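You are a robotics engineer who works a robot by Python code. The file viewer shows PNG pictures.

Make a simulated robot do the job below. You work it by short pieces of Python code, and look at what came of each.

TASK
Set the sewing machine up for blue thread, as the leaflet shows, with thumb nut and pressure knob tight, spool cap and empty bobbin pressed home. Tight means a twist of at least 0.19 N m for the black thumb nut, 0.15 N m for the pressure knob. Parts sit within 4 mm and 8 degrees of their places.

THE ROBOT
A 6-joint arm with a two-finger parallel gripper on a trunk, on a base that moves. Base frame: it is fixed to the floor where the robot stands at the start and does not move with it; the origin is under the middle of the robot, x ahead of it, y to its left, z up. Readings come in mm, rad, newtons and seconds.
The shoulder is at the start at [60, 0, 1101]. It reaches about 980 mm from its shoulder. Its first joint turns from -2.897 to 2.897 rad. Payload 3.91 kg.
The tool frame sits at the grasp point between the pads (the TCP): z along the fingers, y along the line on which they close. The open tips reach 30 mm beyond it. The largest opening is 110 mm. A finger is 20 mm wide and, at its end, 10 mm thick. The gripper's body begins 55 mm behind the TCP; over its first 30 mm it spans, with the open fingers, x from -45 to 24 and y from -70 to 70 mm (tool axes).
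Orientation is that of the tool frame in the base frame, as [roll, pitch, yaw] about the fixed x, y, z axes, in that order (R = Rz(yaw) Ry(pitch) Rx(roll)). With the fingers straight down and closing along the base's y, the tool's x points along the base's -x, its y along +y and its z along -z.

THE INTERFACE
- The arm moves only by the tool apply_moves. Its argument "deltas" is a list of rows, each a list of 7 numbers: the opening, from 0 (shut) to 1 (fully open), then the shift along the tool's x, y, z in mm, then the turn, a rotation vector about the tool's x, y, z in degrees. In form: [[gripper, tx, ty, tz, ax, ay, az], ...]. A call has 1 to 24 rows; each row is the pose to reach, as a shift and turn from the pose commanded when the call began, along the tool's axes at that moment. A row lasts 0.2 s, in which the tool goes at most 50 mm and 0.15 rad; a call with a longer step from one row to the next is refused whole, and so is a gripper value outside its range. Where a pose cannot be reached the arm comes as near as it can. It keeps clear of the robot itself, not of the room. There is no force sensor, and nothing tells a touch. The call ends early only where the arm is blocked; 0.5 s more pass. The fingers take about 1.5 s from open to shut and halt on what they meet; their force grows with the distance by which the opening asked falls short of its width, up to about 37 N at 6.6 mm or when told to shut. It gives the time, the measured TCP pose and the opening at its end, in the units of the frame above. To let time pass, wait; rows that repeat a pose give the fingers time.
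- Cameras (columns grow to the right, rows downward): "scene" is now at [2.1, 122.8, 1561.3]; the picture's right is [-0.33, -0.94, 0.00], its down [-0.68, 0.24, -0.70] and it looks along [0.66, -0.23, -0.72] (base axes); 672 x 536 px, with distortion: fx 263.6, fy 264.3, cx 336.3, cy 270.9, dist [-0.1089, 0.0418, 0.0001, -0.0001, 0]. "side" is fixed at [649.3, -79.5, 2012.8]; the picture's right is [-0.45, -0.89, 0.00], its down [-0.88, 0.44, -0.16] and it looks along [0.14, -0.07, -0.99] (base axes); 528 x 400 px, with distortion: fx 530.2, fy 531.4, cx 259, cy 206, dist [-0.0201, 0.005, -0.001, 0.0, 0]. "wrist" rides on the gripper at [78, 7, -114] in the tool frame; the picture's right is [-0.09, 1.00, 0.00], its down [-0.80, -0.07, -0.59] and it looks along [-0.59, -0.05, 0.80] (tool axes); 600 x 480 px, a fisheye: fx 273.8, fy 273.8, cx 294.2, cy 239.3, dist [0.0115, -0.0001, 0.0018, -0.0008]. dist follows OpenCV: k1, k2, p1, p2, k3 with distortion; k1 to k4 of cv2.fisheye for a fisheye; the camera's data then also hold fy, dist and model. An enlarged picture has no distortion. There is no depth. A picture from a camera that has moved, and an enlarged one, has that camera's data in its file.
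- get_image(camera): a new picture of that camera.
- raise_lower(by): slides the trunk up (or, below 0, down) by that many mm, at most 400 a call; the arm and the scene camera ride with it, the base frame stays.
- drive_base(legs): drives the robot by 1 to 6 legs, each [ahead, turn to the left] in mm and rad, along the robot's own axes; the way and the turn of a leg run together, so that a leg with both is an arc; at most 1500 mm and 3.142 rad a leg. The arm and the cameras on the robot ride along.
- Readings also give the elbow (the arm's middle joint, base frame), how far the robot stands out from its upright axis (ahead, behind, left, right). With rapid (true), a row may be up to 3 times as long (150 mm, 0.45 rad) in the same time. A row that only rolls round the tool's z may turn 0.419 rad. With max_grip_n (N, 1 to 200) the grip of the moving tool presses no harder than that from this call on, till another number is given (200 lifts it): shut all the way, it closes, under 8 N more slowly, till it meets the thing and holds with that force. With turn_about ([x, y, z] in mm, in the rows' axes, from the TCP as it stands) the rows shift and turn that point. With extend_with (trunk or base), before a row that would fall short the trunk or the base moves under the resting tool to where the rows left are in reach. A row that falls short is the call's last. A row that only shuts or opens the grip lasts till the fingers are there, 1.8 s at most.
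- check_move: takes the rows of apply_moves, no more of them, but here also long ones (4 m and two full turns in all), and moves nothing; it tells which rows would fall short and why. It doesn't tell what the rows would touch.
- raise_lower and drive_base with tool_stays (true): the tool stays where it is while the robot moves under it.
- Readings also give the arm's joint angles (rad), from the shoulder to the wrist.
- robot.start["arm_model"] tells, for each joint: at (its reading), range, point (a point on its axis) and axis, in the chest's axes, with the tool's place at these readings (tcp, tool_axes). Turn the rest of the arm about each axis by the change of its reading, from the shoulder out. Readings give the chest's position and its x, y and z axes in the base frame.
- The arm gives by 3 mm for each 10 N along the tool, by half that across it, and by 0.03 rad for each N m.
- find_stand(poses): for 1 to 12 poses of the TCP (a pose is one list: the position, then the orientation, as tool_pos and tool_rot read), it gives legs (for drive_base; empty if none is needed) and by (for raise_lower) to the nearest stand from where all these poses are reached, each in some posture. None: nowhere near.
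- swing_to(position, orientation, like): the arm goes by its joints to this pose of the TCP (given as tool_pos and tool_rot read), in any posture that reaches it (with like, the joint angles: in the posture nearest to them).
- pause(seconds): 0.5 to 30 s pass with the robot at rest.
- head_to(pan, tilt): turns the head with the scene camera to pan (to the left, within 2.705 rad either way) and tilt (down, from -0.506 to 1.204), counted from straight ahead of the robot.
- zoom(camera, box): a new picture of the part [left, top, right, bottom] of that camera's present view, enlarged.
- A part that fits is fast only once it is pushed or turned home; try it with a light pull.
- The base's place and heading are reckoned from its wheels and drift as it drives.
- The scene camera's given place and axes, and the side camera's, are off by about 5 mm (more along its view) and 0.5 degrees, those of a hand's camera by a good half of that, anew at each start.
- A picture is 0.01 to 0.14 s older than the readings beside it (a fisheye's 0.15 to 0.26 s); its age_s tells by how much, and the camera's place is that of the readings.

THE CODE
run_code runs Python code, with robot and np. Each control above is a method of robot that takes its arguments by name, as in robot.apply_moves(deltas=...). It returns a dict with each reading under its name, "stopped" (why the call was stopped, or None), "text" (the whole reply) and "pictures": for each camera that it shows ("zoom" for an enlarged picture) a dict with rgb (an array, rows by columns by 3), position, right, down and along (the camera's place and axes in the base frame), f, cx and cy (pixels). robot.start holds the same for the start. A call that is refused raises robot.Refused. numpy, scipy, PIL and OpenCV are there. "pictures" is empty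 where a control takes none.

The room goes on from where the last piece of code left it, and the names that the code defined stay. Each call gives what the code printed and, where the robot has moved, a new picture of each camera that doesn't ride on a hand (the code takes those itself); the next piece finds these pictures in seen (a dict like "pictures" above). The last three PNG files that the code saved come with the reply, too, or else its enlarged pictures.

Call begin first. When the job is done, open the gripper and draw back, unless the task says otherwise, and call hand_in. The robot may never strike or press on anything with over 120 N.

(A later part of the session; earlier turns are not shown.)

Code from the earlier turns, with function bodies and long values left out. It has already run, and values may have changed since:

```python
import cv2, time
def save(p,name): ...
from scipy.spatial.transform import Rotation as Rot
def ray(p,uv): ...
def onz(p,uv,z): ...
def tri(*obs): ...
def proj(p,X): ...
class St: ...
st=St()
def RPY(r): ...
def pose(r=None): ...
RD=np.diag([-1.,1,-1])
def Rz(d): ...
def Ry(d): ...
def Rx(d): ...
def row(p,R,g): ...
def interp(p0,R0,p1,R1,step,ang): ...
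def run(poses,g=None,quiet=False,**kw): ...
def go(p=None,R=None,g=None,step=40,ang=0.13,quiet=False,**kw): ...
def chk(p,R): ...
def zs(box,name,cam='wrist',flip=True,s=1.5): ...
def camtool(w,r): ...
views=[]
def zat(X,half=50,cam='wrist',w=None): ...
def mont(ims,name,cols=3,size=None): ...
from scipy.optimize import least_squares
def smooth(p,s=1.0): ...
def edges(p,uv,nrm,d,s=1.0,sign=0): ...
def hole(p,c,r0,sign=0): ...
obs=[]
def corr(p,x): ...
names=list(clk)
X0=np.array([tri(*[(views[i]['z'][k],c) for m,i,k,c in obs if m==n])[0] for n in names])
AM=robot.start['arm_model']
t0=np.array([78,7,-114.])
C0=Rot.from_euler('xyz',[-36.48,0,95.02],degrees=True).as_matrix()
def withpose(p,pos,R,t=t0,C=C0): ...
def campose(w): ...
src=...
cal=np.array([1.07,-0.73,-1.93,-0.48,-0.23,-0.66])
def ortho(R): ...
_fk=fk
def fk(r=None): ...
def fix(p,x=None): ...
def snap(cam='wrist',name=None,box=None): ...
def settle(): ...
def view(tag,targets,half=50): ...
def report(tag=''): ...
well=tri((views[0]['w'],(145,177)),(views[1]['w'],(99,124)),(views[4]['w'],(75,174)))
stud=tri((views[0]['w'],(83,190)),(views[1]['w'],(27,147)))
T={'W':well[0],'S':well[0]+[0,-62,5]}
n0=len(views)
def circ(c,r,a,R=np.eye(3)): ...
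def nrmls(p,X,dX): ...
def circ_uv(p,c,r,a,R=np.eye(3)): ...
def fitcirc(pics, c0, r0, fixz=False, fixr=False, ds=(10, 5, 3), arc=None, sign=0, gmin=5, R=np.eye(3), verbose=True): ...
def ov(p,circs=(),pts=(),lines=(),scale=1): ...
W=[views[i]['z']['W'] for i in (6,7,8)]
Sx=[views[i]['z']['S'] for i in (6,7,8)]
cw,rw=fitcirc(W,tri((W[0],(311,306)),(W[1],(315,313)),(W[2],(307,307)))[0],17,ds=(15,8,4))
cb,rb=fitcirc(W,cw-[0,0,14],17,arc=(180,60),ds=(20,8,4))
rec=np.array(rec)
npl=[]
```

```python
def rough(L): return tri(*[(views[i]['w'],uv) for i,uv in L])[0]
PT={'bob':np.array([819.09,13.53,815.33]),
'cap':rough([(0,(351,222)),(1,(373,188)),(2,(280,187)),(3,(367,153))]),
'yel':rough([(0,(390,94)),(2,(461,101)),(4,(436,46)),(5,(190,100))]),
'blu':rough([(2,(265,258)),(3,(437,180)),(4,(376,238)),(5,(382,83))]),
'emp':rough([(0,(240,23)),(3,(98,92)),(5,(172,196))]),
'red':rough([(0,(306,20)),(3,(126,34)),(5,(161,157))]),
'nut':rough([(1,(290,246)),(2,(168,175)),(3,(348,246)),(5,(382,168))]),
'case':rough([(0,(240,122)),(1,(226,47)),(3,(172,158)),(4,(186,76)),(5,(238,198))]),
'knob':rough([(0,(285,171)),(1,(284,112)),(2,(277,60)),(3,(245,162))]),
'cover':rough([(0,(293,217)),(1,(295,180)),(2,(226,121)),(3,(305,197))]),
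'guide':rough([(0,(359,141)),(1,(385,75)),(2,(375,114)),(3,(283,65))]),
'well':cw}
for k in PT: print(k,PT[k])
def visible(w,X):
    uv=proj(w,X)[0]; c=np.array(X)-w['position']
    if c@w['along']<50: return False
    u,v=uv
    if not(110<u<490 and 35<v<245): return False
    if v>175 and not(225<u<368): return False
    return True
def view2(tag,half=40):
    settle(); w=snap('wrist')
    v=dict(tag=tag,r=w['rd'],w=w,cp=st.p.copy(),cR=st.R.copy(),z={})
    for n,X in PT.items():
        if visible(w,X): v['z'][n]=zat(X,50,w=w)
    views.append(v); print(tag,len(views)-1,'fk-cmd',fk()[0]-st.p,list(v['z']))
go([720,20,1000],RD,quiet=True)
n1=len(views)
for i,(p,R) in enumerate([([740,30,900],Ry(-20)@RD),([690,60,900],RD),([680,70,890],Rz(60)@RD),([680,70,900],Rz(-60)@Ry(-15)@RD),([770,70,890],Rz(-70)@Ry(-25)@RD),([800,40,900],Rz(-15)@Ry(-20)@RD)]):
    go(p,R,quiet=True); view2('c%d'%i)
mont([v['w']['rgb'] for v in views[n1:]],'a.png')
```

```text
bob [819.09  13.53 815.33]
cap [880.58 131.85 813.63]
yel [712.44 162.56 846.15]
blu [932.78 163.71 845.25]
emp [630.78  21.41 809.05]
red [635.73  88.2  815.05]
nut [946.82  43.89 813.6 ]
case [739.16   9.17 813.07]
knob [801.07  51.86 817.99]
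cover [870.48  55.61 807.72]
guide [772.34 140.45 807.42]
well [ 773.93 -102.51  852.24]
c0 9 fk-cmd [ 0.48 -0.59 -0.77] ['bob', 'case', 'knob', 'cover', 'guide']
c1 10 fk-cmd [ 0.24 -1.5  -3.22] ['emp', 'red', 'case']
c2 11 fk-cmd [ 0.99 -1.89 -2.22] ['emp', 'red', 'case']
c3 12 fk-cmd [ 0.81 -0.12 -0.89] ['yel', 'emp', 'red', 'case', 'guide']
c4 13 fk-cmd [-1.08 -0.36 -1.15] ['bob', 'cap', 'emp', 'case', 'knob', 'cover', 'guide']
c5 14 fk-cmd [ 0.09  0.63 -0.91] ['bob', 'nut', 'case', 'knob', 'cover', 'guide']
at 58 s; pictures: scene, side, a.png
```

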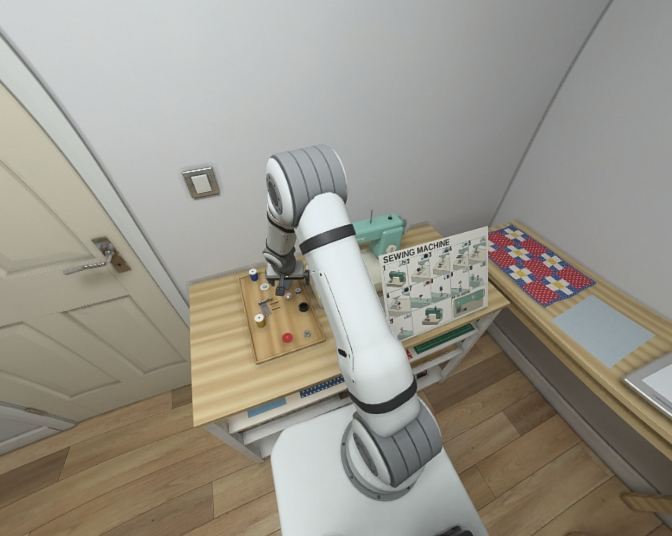

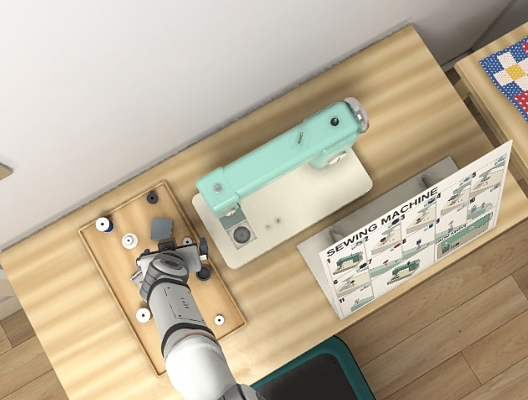

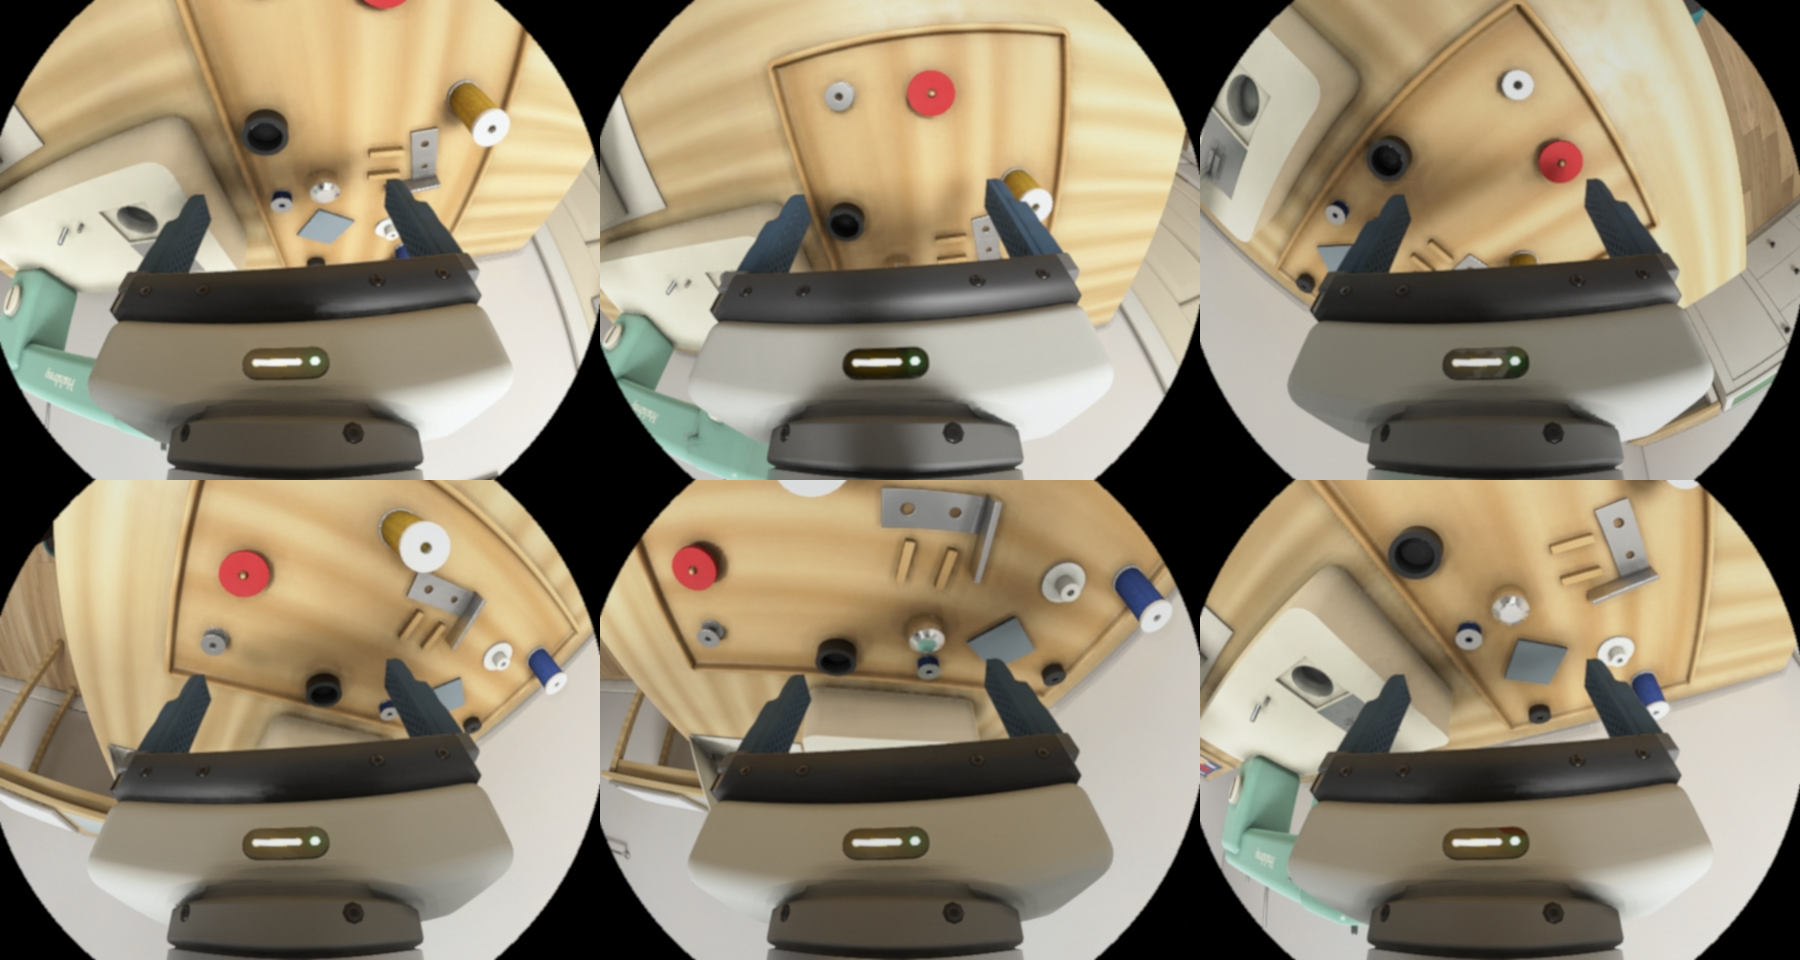

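```python
n2=len(views)
for i,(p,R) in enumerate([([890,90,910],Ry(-20)@RD),([900,110,910],Rz(45)@Ry(-10)@RD),([900,110,910],Rz(-45)@Ry(-15)@RD),([830,110,900],RD)]):
    go(p,R,quiet=True); view2('d%d'%i)
def pics(n): return [v['z'][n] for v in views[9:] if n in v['z']]
def crop(p,X,h=150,**kw):
    im=ov(p,**kw); uv=np.round(proj(p,X)[0]).astype(int); im=np.pad(im,((h,h),(h,h),(0,0)))
    u=min(max(uv[0],0),599);v=min(max(uv[1],0),599)
    return im[v:v+2*h,u:u+2*h]
def rows(ns,name,h=200,n=6,size=(300,300)):
    L=[]
    for k in ns:
        P=pics(k)[-n:]; L+=[crop(p,PT[k],h) for p in P]+[np.zeros((2*h,2*h,3),np.uint8)]*(n-len(P))
    mont(L,name,n,size)
rows(['case','bob','cover','knob','nut'],'a.png'); rows(['red','emp','cap','blu','guide'],'b.png')
```

```text
d0 15 fk-cmd [ 0.74  0.76 -0.41] ['bob', 'cap', 'nut', 'cover']
d1 16 fk-cmd [-1.13  0.35 -2.54] ['cap', 'blu', 'nut', 'cover', 'guide']
d2 17 fk-cmd [ 0.12  0.31 -1.47] ['bob', 'cap', 'blu', 'nut', 'knob', 'cover']
d3 18 fk-cmd [-1.01 -0.4  -0.25] ['bob', 'cap', 'case', 'knob', 'cover', 'guide']
at 68 s; pictures: scene, side, a.png, b.png
```

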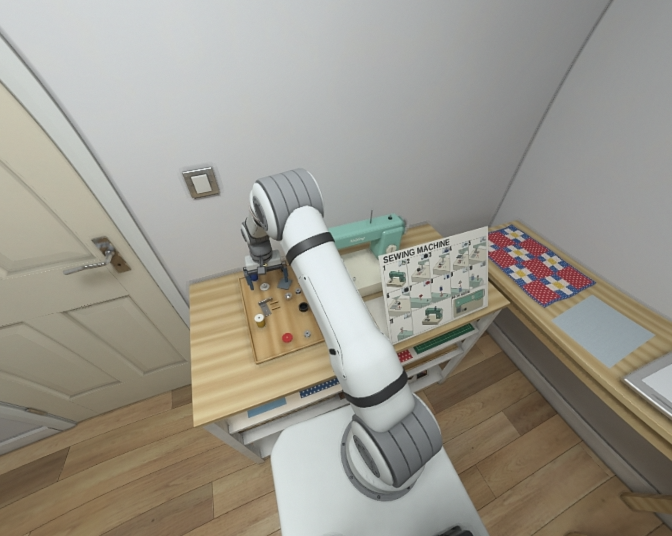

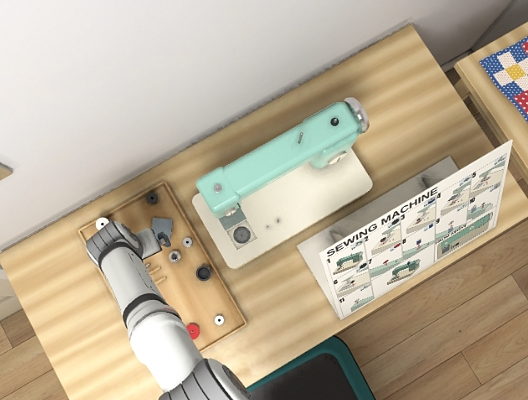

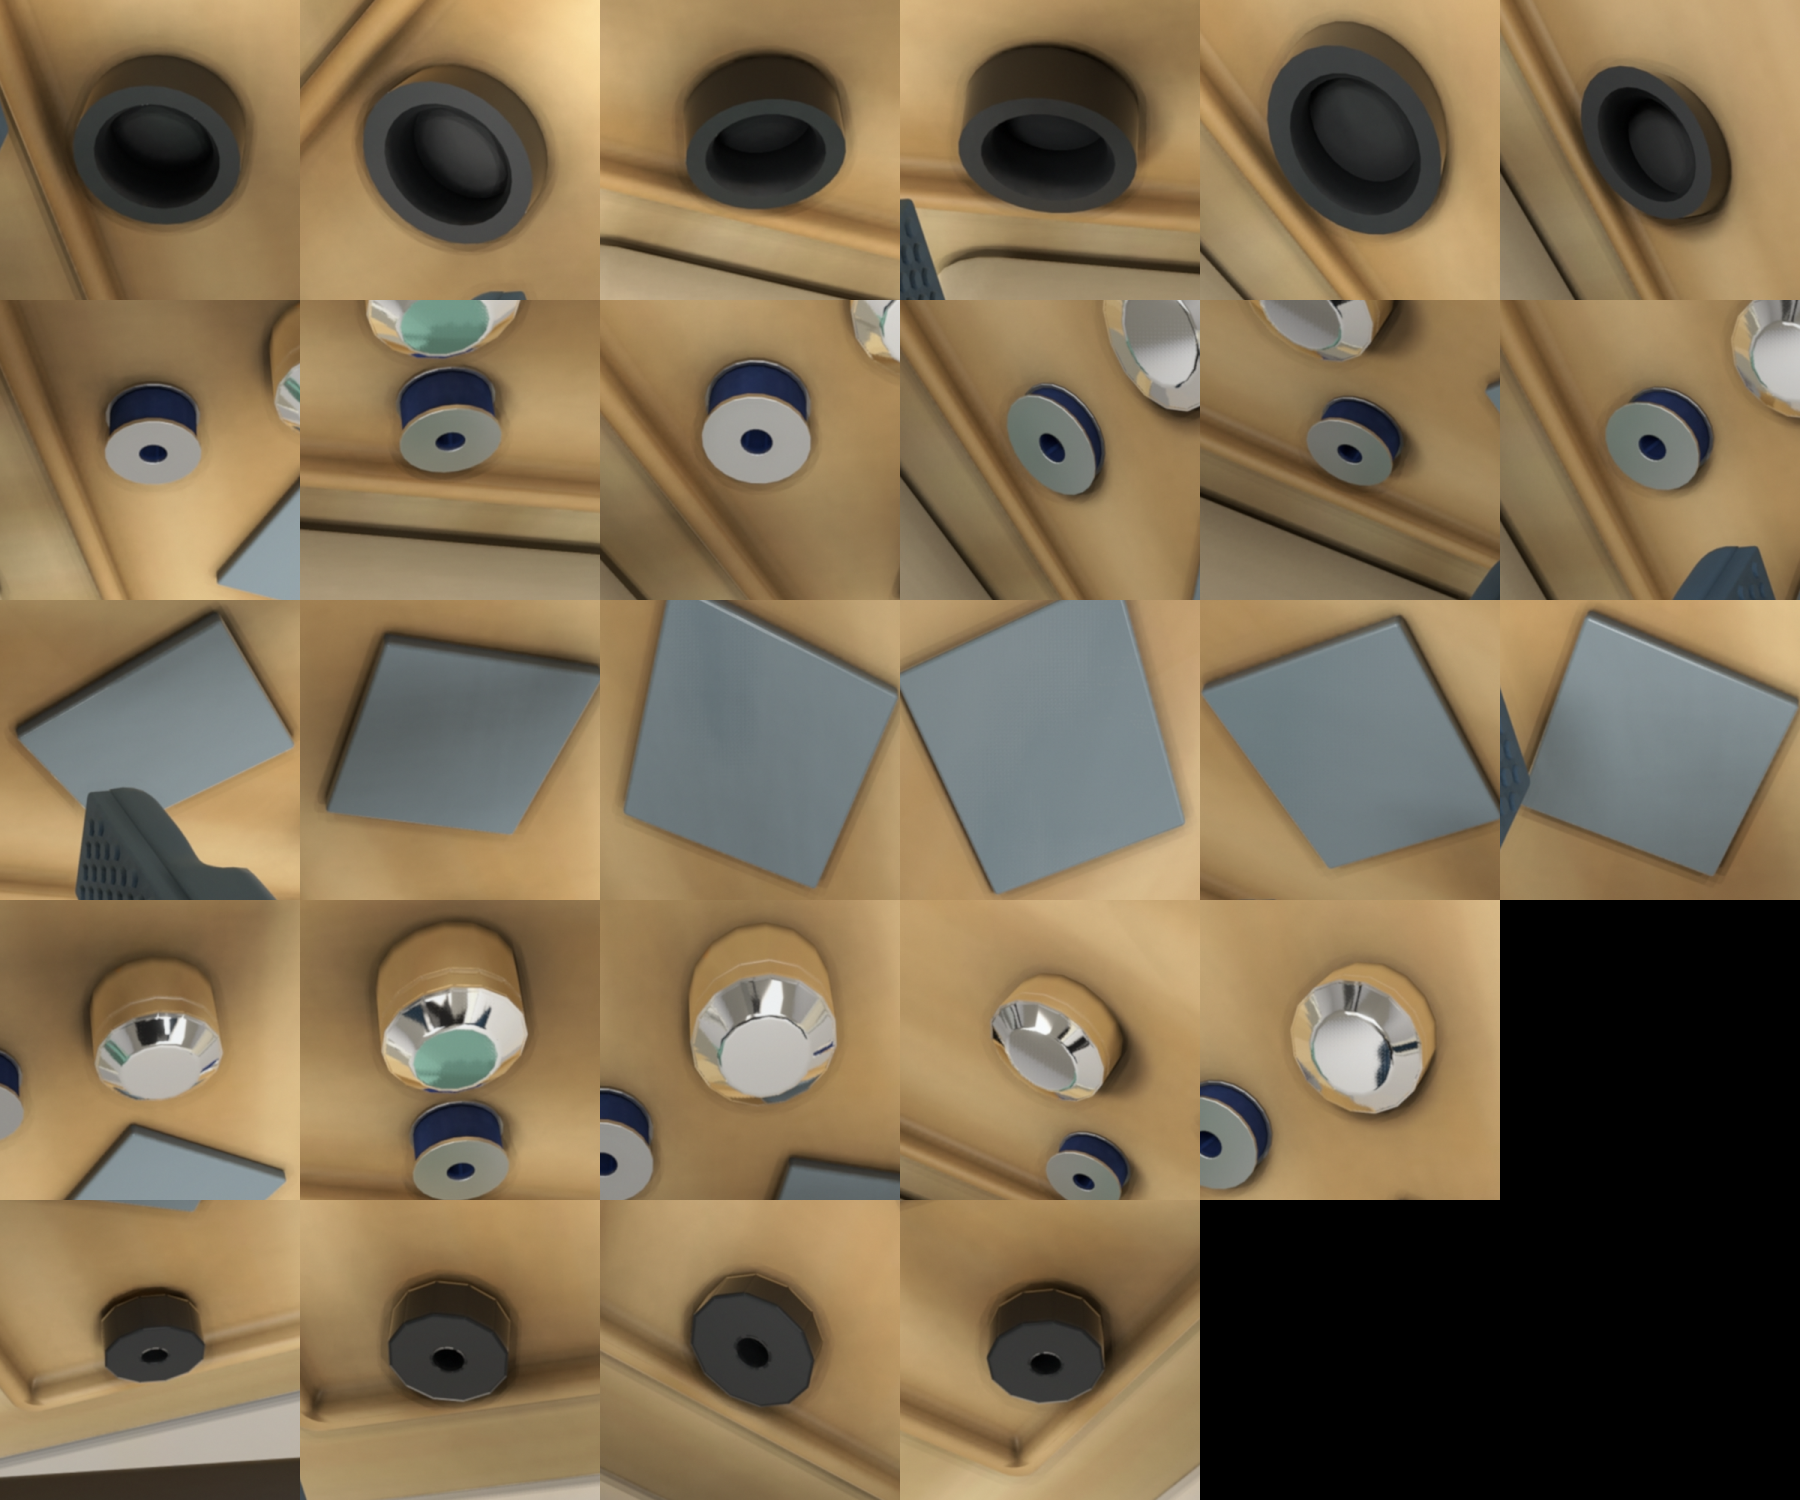

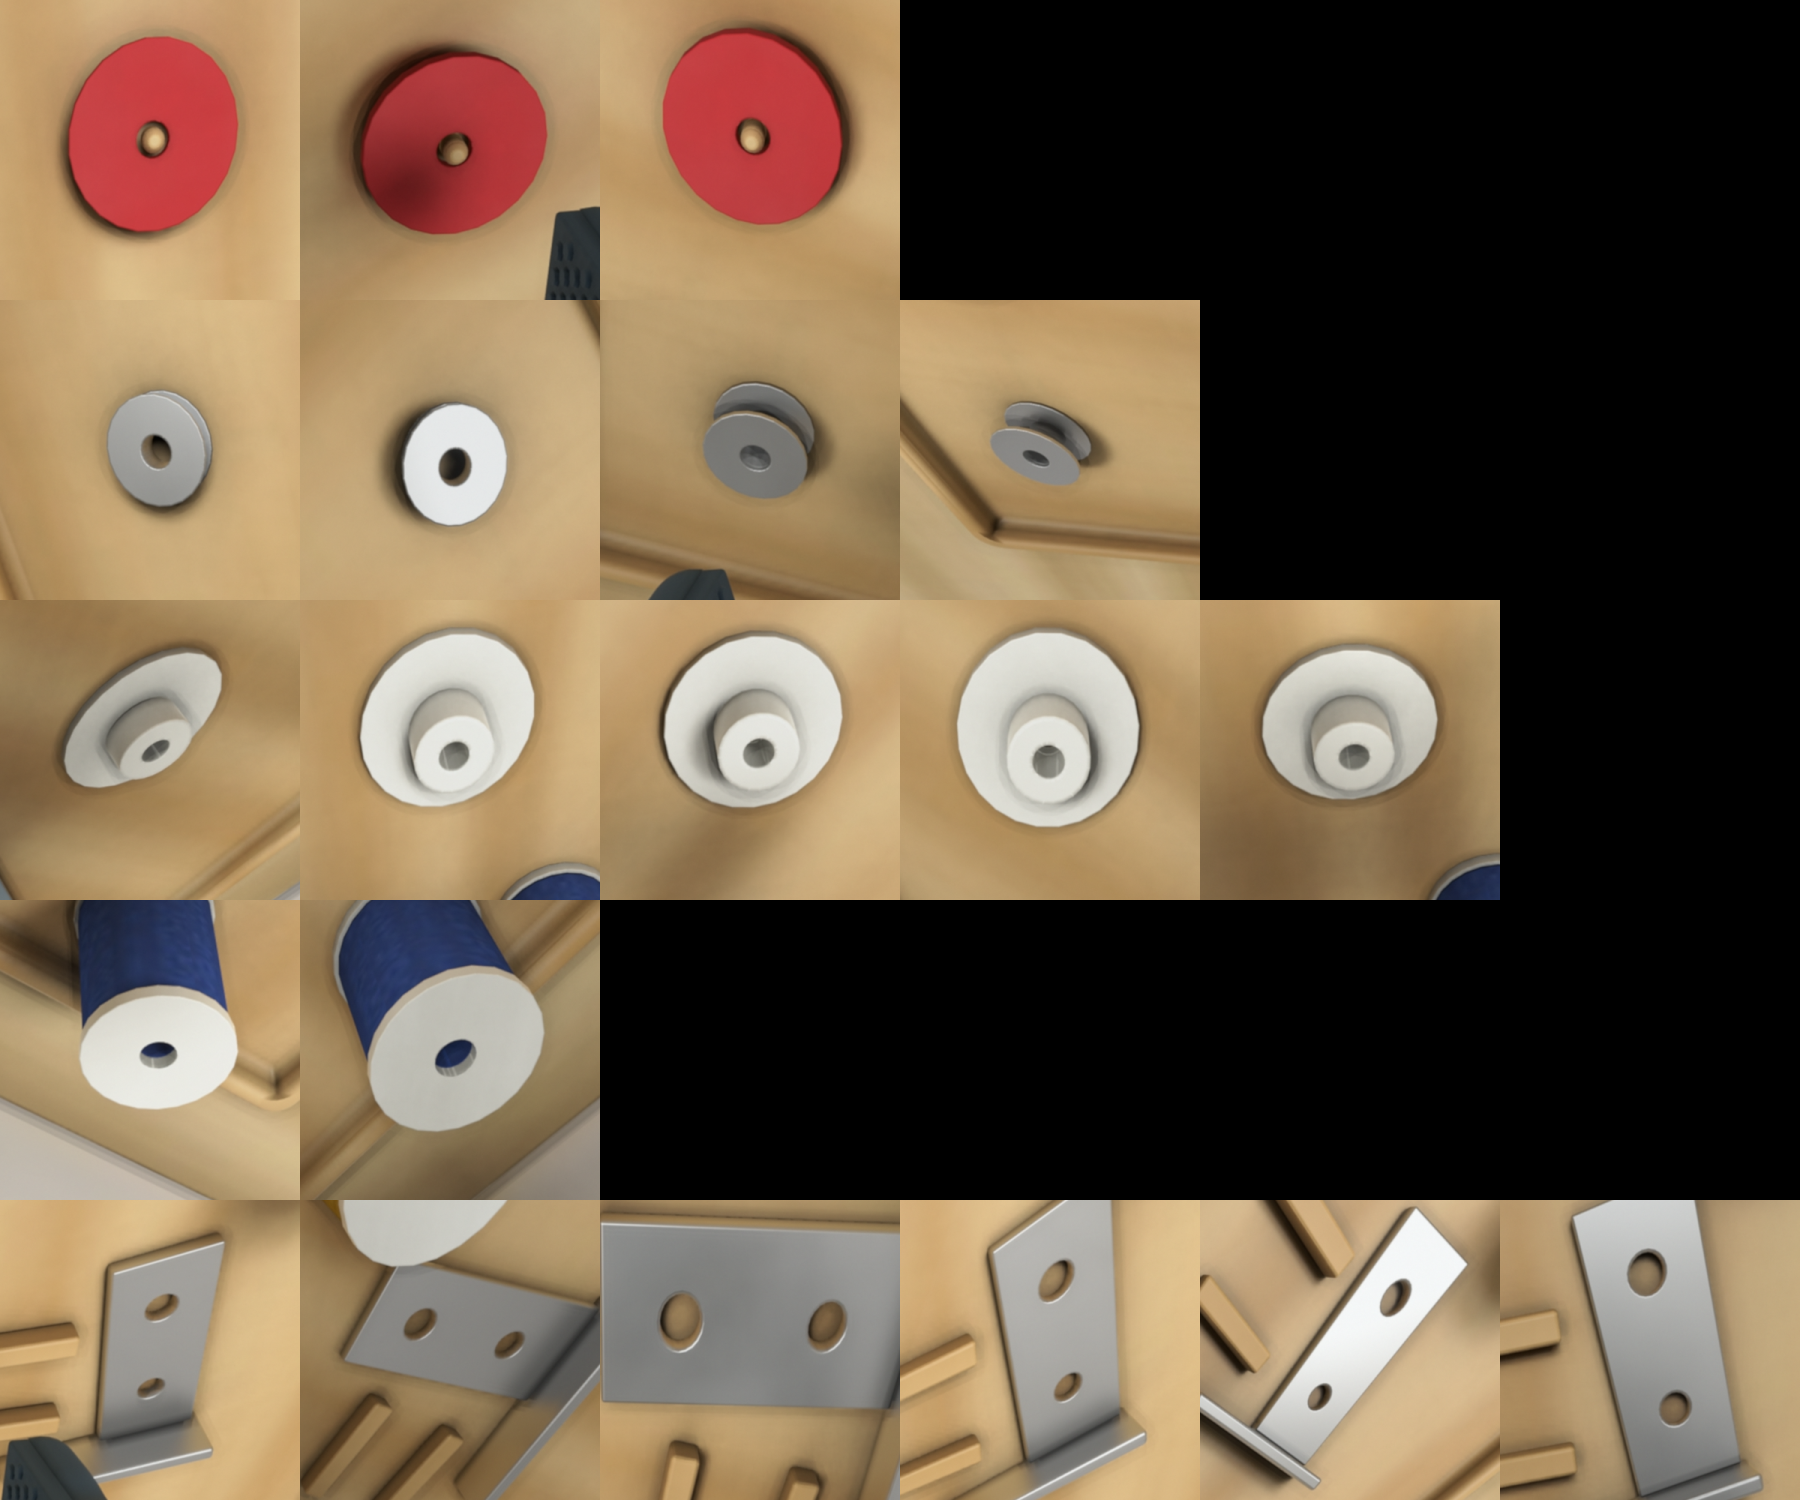

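```python
def one(p,c,r,ds=(14,7,4),**kw):
    c2,r2=fitcirc([p],c,r,fixz=True,ds=ds,verbose=False,**kw)
    a=np.linspace(0,2*np.pi,60,endpoint=False); uv,n=circ_uv(p,c2,r2,a); E,g,o=edges(p,uv,n,3,sign=kw.get('sign',0))
    return proj(p,c2)[0],c2,r2,np.median(abs(o))
old={n:tri(*[(views[i]['z'][k],c) for m,i,k,c in obs if m==n])[0] for n in names}; print(old)
F={'bob':('bob',old['bob'],3.0,1),'cap':('cap',old['cap'],2.8,1),'g1':('guide',old['g1'],4,1),'g2':('guide',old['g2'],3.4,1),
 'emp':('emp',np.array([631.3,22,813]),3,1),'red':('red',np.array([636,88.4,813]),17.5,0),'case':('case',np.array([739.5,9,817]),13,1),'nut':('nut',np.array([946.8,44,815]),3.2,1),'blu':('blu',np.array([932.8,163.7,845]),3.4,1)}
OB=[(n,views[i]['z'][k],c,i) for n,i,k,c in obs]; L=[]
for n,(k,c,r0,sg) in F.items():
    for i,v in enumerate(views):
        if i>=9 and k in v['z']:
            p=v['z'][k]; uv,c2,r2,e=one(p,c,r0,sign=sg,gmin=3)
            print(n,i,c2,round(2*r2,2),round(e,2)); L.append(cv2.resize(crop(p,c2,int(max(40,r2*9)),circs=[(c2,r2)]),(180,180)))
            if e<0.7: OB.append((n,p,uv,i))
for i in (6,7,8):
    p=views[i]['z']['W']; uv,c2,r2,e=one(p,cw+[0,0,1],19); print(c2,2*r2,e); OB.append(('well',p,uv,i))
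mont(L,'a.png',10)
```

```text
{'bob': array([819.12,  13.47, 815.18]), 'cap': array([880.03, 131.16, 816.86]), 'g1': array([759.15, 138.23, 806.73]), 'g2': array([784.41, 144.56, 806.55])}
bob 9 [820.47  13.97 815.18] 5.94 0.16
bob 13 [818.15  16.02 815.18] 5.87 0.28
bob 14 [817.8   15.39 815.18] 5.99 0.09
bob 15 [818.77  14.3  815.18] 5.96 0.14
bob 17 [819.32  12.29 815.18] 5.93 0.19
bob 18 [818.55  14.27 815.18] 5.98 0.12
cap 13 [878.85 133.35 816.86] 5.89 0.21
cap 15 [880.07 132.13 816.86] 6.05 0.14
cap 16 [878.99 132.18 816.86] 6.08 0.12
cap 17 [880.83 131.03 816.86] 6.15 0.12
cap 18 [880.2  132.42 816.86] 6.1 0.1
g1 9 [760.29 139.19 806.73] 7.42 0.19
g1 12 [760.47 141.7  806.73] 7.16 0.54
g1 13 [759.22 140.63 806.73] 7.42 0.38
g1 14 [758.19 140.17 806.73] 7.48 0.29
g1 16 [758.66 138.86 806.73] 7.91 0.15
g1 18 [758.7  139.89 806.73] 7.98 0.14
g2 9 [785.66 145.47 806.55] 6.51 0.31
g2 12 [787.3  148.64 806.55] 3.35 1.22
g2 13 [784.39 146.8  806.55] 6.67 0.3
g2 14 [783.33 146.41 806.55] 6.6 0.22
g2 16 [783.69 145.25 806.55] 7.02 0.2
g2 18 [784.26 146.04 806.55] 6.73 0.46
emp 10 [630.73  23.56 813.  ] 6.27 0.35
emp 11 [631.53  24.07 813.  ] 6.45 0.08
emp 12 [632.09  23.19 813.  ] 6.2 0.13
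emp 13 [628.29  21.33 813.  ] 6.09 0.18
red 10 [634.08  88.96 813.  ] 33.89 0.34
red 11 [635.09  89.46 813.  ] 33.97 0.3
red 12 [635.5   89.96 813.  ] 34.33 0.28
case 9 [740.74  10.88 817.  ] 25.69 0.22
case 10 [738.59  11.28 817.  ] 25.48 0.15
case 11 [739.98  11.29 817.  ] 25.61 0.14
case 12 [740.27   9.23 817.  ] 31.31 2.32
case 13 [738.91  11.12 817.  ] 25.72 0.38
case 14 [739.01   9.69 817.  ] 30.12 1.96
case 18 [738.6   10.84 817.  ] 25.66 0.14
nut 14 [947.71  44.65 815.  ] 6.53 0.2
nut 15 [948.46  43.22 815.  ] 6.77 0.15
nut 16 [946.13  44.51 815.  ] 6.76 0.15
nut 17 [948.01  40.84 815.  ] 6.71 0.17
blu 16 [932.94 166.01 845.  ] 7.11 0.07
blu 17 [933.97 163.61 845.  ] 5.38 1.11
[ 773.14 -102.59  853.24] 37.93849634628855 0.33061950896885106
[ 774.79 -101.95  853.24] 38.33301150627416 0.7669447159923115
[ 773.56 -102.26  853.24] 38.003536402765775 0.18927061469924678
at 68 s; pictures: a.png
```

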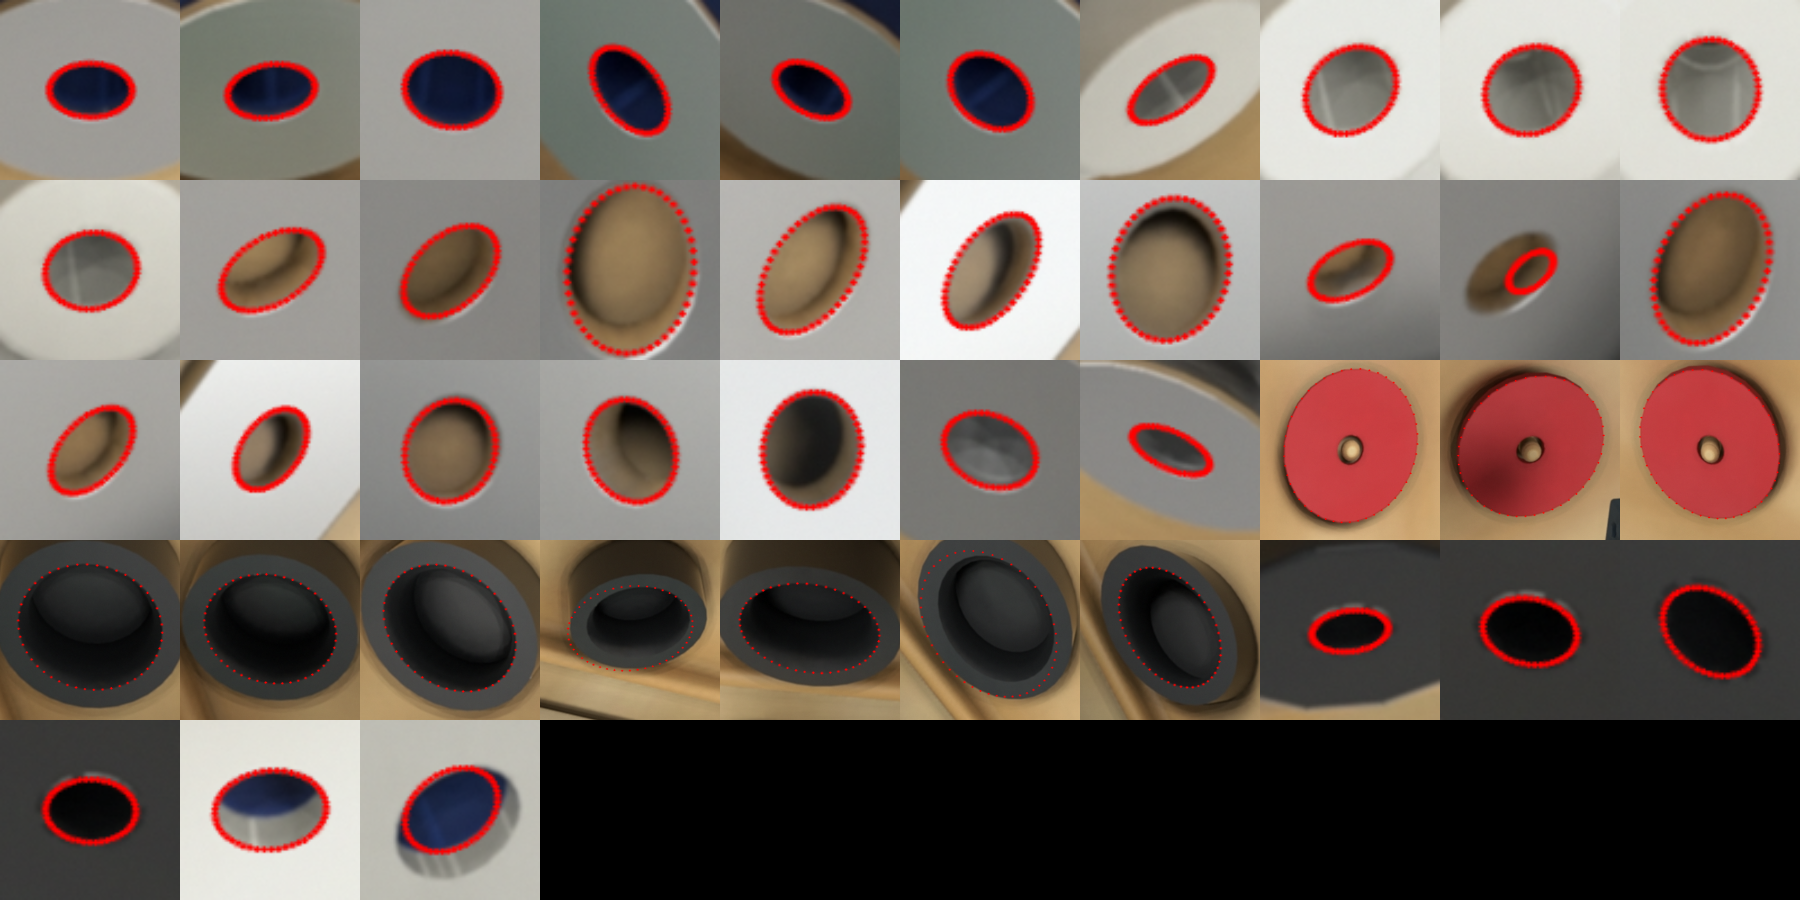

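```python
OB=[o for o in OB if o[0]!='blu']
NM=sorted(set(o[0] for o in OB)); 
XI=np.array([tri(*[(p,uv) for m,p,uv,i in OB if m==n])[0] for n in NM])
def rawpose(p): 
    q=dict(p); q.update(p['raw']); return campose(q)
SRC={'cam':[rawpose(v['w']) for v in views],'tool':[pose(v['r']) for v in views],'fk':[fk(v['r']) for v in views],'cmd':[(v['cp'],v['cR']) for v in views]}
def mixp(ws,wr):
    out=[]
    for i in range(len(views)):
        p=sum(w*SRC[k][i][0] for k,w in ws.items()); R=ortho(sum(w*SRC[k][i][1] for k,w in wr.items())); out.append((p,R))
    return out
def resid(PS,x,X):
    out=[]
    for n,p,uv,i in OB:
        q=corr(withpose({k:p[k] for k in ('f','cx','cy')},*PS[i]),x); Xn=X[NM.index(n)]
        out.append((proj(q,Xn)[0]-uv)*((Xn-q['position'])@q['along'])/p['f'])
    return np.array(out)
def ba(PS,tag):
    s=least_squares(lambda x:np.r_[resid(PS,x[:6],x[6:].reshape(-1,3)).ravel(),x[:3]/3*0.3,x[3:6]/0.3*0.3],np.r_[cal,XI.ravel()])
    print(tag,s.x[:6],'rms mm',round(np.sqrt(np.mean(s.fun[:-6]**2)),3),s.x[6:9]); return s
for k in SRC: s=ba(SRC[k],k)
s=ba(mixp({'fk':.5,'cam':.25,'tool':.25},{'fk':.5,'cam':.25,'tool':.25}),'mix')
s=ba(mixp({'fk':.4,'cam':.2,'tool':.2,'cmd':.2},{'fk':.4,'cam':.3,'tool':.3}),'mix')
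for k in ('cam','tool','cmd'):
    d=np.array([a[0]-b[0] for a,b in zip(SRC[k],SRC['fk'])]); e=np.array([np.degrees(Rot.from_matrix(a[1]@b[1].T).as_rotvec()) for a,b in zip(SRC[k],SRC['fk'])])
    print(k,'-fk',d.mean(0),d.std(0),e.mean(0),e.std(0))
print(np.array([v['r']['chest position'] for v in views]).std(0), np.array([v['r']['chest axes'] for v in views]).std(0)*1000)
```

```text
cam [ 0.24  2.48 -3.5  -0.11 -0.25  0.11] rms mm 0.614 [818.81  15.09 817.01]
tool [ 0.24  1.9  -2.71 -0.2  -0.38  0.17] rms mm 0.477 [819.13  14.47 816.55]
fk [-0.3   0.5  -0.12 -0.14 -0.06 -0.18] rms mm 0.614 [819.26  13.98 814.53]
cmd [-0.31  0.66 -0.49  0.07 -0.16  0.16] rms mm 0.584 [818.47  15.01 815.53]
mix [-0.03  1.34 -1.61 -0.15 -0.19 -0.02] rms mm 0.356 [819.12  14.38 815.65]
mix [-0.12  1.08 -1.36 -0.13 -0.19  0.04] rms mm 0.338 [818.93  14.5  815.59]
cam -fk [0.47 1.14 0.3 ] [0.87 0.92 0.77] [-0.   -0.01 -0.01] [0.04 0.05 0.07]
tool -fk [ 0.64  0.61 -0.03] [0.81 1.06 0.72] [ 0.01 -0.01 -0.01] [0.08 0.08 0.08]
cmd -fk [-0.08  0.91  1.82] [0.78 1.08 0.89] [ 0.02 -0.08 -0.06] [0.14 0.11 0.18]
[0.33 0.78 0.14] [[0.   0.04 0.06]
 [0.04 0.   0.04]
 [0.06 0.05 0.  ]]
at 68 s; pictures: none, as the robot has not moved
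```

```python
print(np.array([np.r_[v['r']['chest position'],v['r']['robot x, y, heading'],v['r']['trunk travel left (down, up)'],np.array(v['r']['chest axes'])[[0,0,1],[1,2,2]]*1000] for v in views]))
CP=np.array([v['r']['chest position'] for v in views]).mean(0); CA=np.array([v['r']['chest axes'] for v in views]).mean(0)
def fk2(r):
    r=dict(r); r['chest position']=CP; r['chest axes']=CA; return fk(r)
SRC['fk2']=[fk2(v['r']) for v in views]
s=ba(SRC['fk2'],'fk2')
for k in ('cam','tool','cmd'):
    d=np.array([a[0]-b[0] for a,b in zip(SRC[k],SRC['fk2'])]); 
    print(k,'-fk2',d.mean(0),d.std(0))
```

```text
[[ 179.    -42.   1101.1   179.6   -39.3     0.01 -526.     84.     11.5    -0.2     0.  ]
 [ 179.1   -42.   1101.1   179.6   -39.3     0.01 -526.     84.     11.5    -0.2     0.  ]
 [ 179.1   -42.   1101.1   179.6   -39.3     0.01 -526.     84.     11.5    -0.3    -0.1 ]
 [ 179.1   -42.   1101.1   179.6   -39.3     0.01 -526.     84.     11.5    -0.2     0.  ]
 [ 179.    -42.   1101.1   179.6   -39.3     0.01 -526.     84.     11.5    -0.2     0.  ]
 [ 179.    -41.9  1101.1   179.6   -39.3     0.01 -526.     84.     11.4    -0.2    -0.1 ]
 [ 179.    -42.   1101.1   179.6   -39.3     0.01 -526.     84.     11.4    -0.1     0.  ]
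 [ 179.    -42.   1101.1   179.6   -39.3     0.01 -526.     84.     11.4    -0.1     0.  ]
 [ 179.    -42.   1101.1   179.6   -39.3     0.01 -526.     84.     11.4    -0.2     0.  ]
 [ 179.    -42.   1101.1   179.6   -39.3     0.01 -526.     84.     11.4    -0.2     0.  ]
 [ 179.1   -42.   1101.1   179.6   -39.3     0.01 -526.     84.     11.4    -0.2     0.  ]
 [ 179.    -42.   1101.1   179.6   -39.3     0.01 -526.     84.     11.4    -0.2    -0.1 ]
 [ 178.3   -40.4  1101.4   179.6   -39.3     0.01 -526.     84.     11.4    -0.1     0.  ]
 [ 178.4   -40.3  1101.4   179.6   -39.3     0.01 -526.     84.     11.4    -0.3    -0.1 ]
 [ 178.3   -40.4  1101.4   179.6   -39.3     0.01 -526.     84.     11.4    -0.2     0.  ]
 [ 178.3   -40.3  1101.4   179.6   -39.3     0.01 -526.     84.     11.4    -0.2    -0.1 ]
 [ 178.4   -40.4  1101.4   179.6   -39.3     0.01 -526.     84.     11.4    -0.3     0.  ]
 [ 178.4   -40.4  1101.4   179.6   -39.3     0.01 -526.     84.     11.4    -0.2     0.  ]
 [ 178.4   -40.4  1101.4   179.6   -39.3     0.01 -526.     84.     11.4    -0.2     0.  ]]
fk2 [ 0.18  0.56 -1.84 -0.35 -0.27 -0.01] rms mm 0.439 [818.57  14.04 816.23]
cam -fk2 [0.47 1.14 0.3 ] [0.79 0.51 0.71]
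tool -fk2 [ 0.64  0.61 -0.03] [0.72 0.56 0.7 ]
cmd -fk2 [-0.08  0.91  1.81] [0.78 0.71 0.8 ]
at 68 s; pictures: none, as the robot has not moved
```

```python
for ws in [{'fk2':.6,'cam':.2,'tool':.2},{'fk2':.5,'cam':.15,'tool':.2,'cmd':.15}]:
    s=ba(mixp(ws,{'fk2':.4,'cam':.4,'tool':.2}),str(ws))
JI=[0,1,3,4,5,6]
def fk3(r,k=np.zeros(36)):
    q=np.array(r['joint angles']); Tm=np.eye(4); k=k.reshape(6,6)
    for j,i in enumerate(JI):
        a=np.array(AM['axis'][i]); a=a/np.linalg.norm(a); a=Rot.from_rotvec(k[j,3:]*1e-3).apply(a)
        R=Rot.from_rotvec(a*(q[i]-AM['at'][i])).as_matrix(); pt=np.array(AM['point'][i])+k[j,:3]
        M=np.eye(4); M[:3,:3]=R; M[:3,3]=pt-R@pt; Tm=Tm@M
    p=Tm[:3,:3]@np.array(AM['tcp'])+Tm[:3,3]; R=Tm[:3,:3]@np.array(AM['tool_axes']).T
    return CP+CA.T@p, ortho(CA.T@R)
nX=XI.size
def f(x):
    PS=[fk3(v['r'],x[6+nX:]) for v in views]
    return np.r_[resid(PS,x[:6],x[6:6+nX].reshape(-1,3)).ravel(),x[:3]/3*0.4,x[3:6]/0.3*0.4,x[6+nX:]/1.0*0.4]
s=least_squares(f,np.r_[cal,XI.ravel(),np.zeros(36)],max_nfev=6); n=2*len(OB)
print(s.x[:6],np.sqrt(np.mean(s.fun[:n]**2))); print(s.x[6+nX:].reshape(6,6))
R_=s.fun[:n].reshape(-1,2)
for i in range(len(views)):
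    m=[j for j,o in enumerate(OB) if o[3]==i]
    if m: print(i,R_[m].mean(0),R_[m].std(0),len(m))
```

```text
{'fk2': 0.6, 'cam': 0.2, 'tool': 0.2} [ 0.2   1.23 -2.36 -0.27 -0.29  0.06] rms mm 0.31 [818.72  14.33 816.41]
{'fk2': 0.5, 'cam': 0.15, 'tool': 0.2, 'cmd': 0.15} [ 0.1   1.06 -2.08 -0.24 -0.28  0.09] rms mm 0.295 [818.66  14.41 816.28]
[ 1.37  1.18 -2.05 -0.24 -0.37 -0.04] 0.40334365529571076
[[-0.08 -0.39 -0.    0.25 -0.32  0.  ]
 [-0.66  0.71 -0.16 -0.31  0.33  0.25]
 [ 0.89 -0.95 -0.21  0.62 -0.66 -0.25]
 [-0.19 -0.08 -0.21 -0.3  -0.1  -0.37]
 [ 0.1  -0.11  0.31 -0.12  0.12  0.31]
 [-0.04  0.66  0.    0.03  0.56  0.  ]]
0 [0.28 0.1 ] [0.09 0.05] 4
1 [-0.33 -0.4 ] [0.18 0.1 ] 4
2 [-0.4  -0.12] [0.21 0.05] 4
3 [0.19 0.18] [0.11 0.01] 4
4 [0.3  0.57] [0.11 0.13] 4
5 [-0.07  0.07] [0.09 0.09] 4
6 [0.03 0.09] [0. 0.] 1
7 [-0.02 -0.05] [0. 0.] 1
8 [-0.04 -0.04] [0. 0.] 1
9 [ 0.03 -0.93] [0.11 0.06] 4
10 [0.23 0.97] [0.04 0.03] 3
11 [ 0.2  -0.36] [0.05 0.03] 3
12 [-0.83 -0.28] [0.32 0.17] 3
13 [0.21 0.25] [0.18 0.07] 6
14 [0.15 0.57] [0.09 0.07] 4
15 [-0.24 -0.33] [0.15 0.03] 3
16 [-0.14  0.25] [0.34 0.04] 4
17 [-0.22 -0.84] [0.09 0.1 ] 3
18 [ 0.27 -0.03] [0.12 0.19] 5
at 68 s; pictures: none, as the robot has not moved
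```

```python
cal=np.array([0.2,1.23,-2.36,-0.27,-0.29,0.06])
def fk(r=None):
    r=dict(r or st.r); r['chest position']=CP+[0,0,st.dz]; r['chest axes']=CA
    p,R=_fk(r); return p,ortho(R)
st.dz=0
def blend(p):
    a=fk(p['rd']); b=rawpose(p); c=pose(p['rd'])
    return .6*a[0]+.2*b[0]+.2*c[0], ortho(.4*a[1]+.4*b[1]+.2*c[1])
def est(r=None):
    a=fk(r); c=pose(r or st.r); return .7*a[0]+.3*c[0]+[0.03,0.17,0.06], ortho(.6*a[1]+.4*c[1])
def snap(cam='wrist',name=None,box=None):
    if box is None: p=robot.get_image(camera=cam)['pictures'][cam]
    else: p=robot.zoom(camera=cam,box=[int(round(b)) for b in box])['pictures']['zoom']
    p=dict(p)
    if cam=='wrist':
        p['raw']={k:p[k] for k in ('position','right','down','along')}; p['rd']={k:x for k,x in st.r.items() if k!='pictures'}; p['fk']=blend(p); fix(p)
    if name: save(p,name)
    return p
def report(tag=''):
    p,R=est()
    print(tag,'t',st.r['t'],'est',p,'err',p-st.p,'rerr',np.degrees(Rot.from_matrix(R@st.R.T).as_rotvec()),'w',st.r['width'],'j6',st.r['joint angles'][6])
for v in views:
    for p in [v['w']]+list(v['z'].values()): p['fk']=blend(p); fix(p)
def intool(p):
    q=dict(p); q['fk']=(np.zeros(3),np.eye(3)); return fix(q)
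def grip(mm,**kw):
    r=run([(st.p,st.R)],g=min(1,max(0,mm/110)),quiet=True,**kw); settle(); print('width',st.r['width'])
for n in NM: PT[n]=tri(*[(p,uv) for m,p,uv,i in OB if m==n])[0]; print(n,PT[n])
go([740,100,960],Rz(-75)@RD,quiet=True)
FP=[]
for mm in (100,50,15):
    grip(mm); FP.append((st.r['width'],snap('wrist',None,[180,150,420,290])))
sc=snap('scene'); z=zat(st.p+[0,0,50],50,'scene',sc); save(z,'b.png'); zg=z
mont([p['rgb'] for w,p in FP],'a.png')
```

```text
bob [818.69  14.33 816.47]
cap [880.75 131.29 819.07]
case [739.02  11.67 818.75]
emp [631.31  25.32 816.36]
g1 [760.19 139.82 809.11]
g2 [785.44 145.83 808.95]
nut [945.3   43.07 819.16]
red [635.36  90.13 816.11]
well [ 774.23 -101.8   854.14]
width 100.0
width 49.9
width 15.2
at 75 s; pictures: scene, side, b.png, a.png
```

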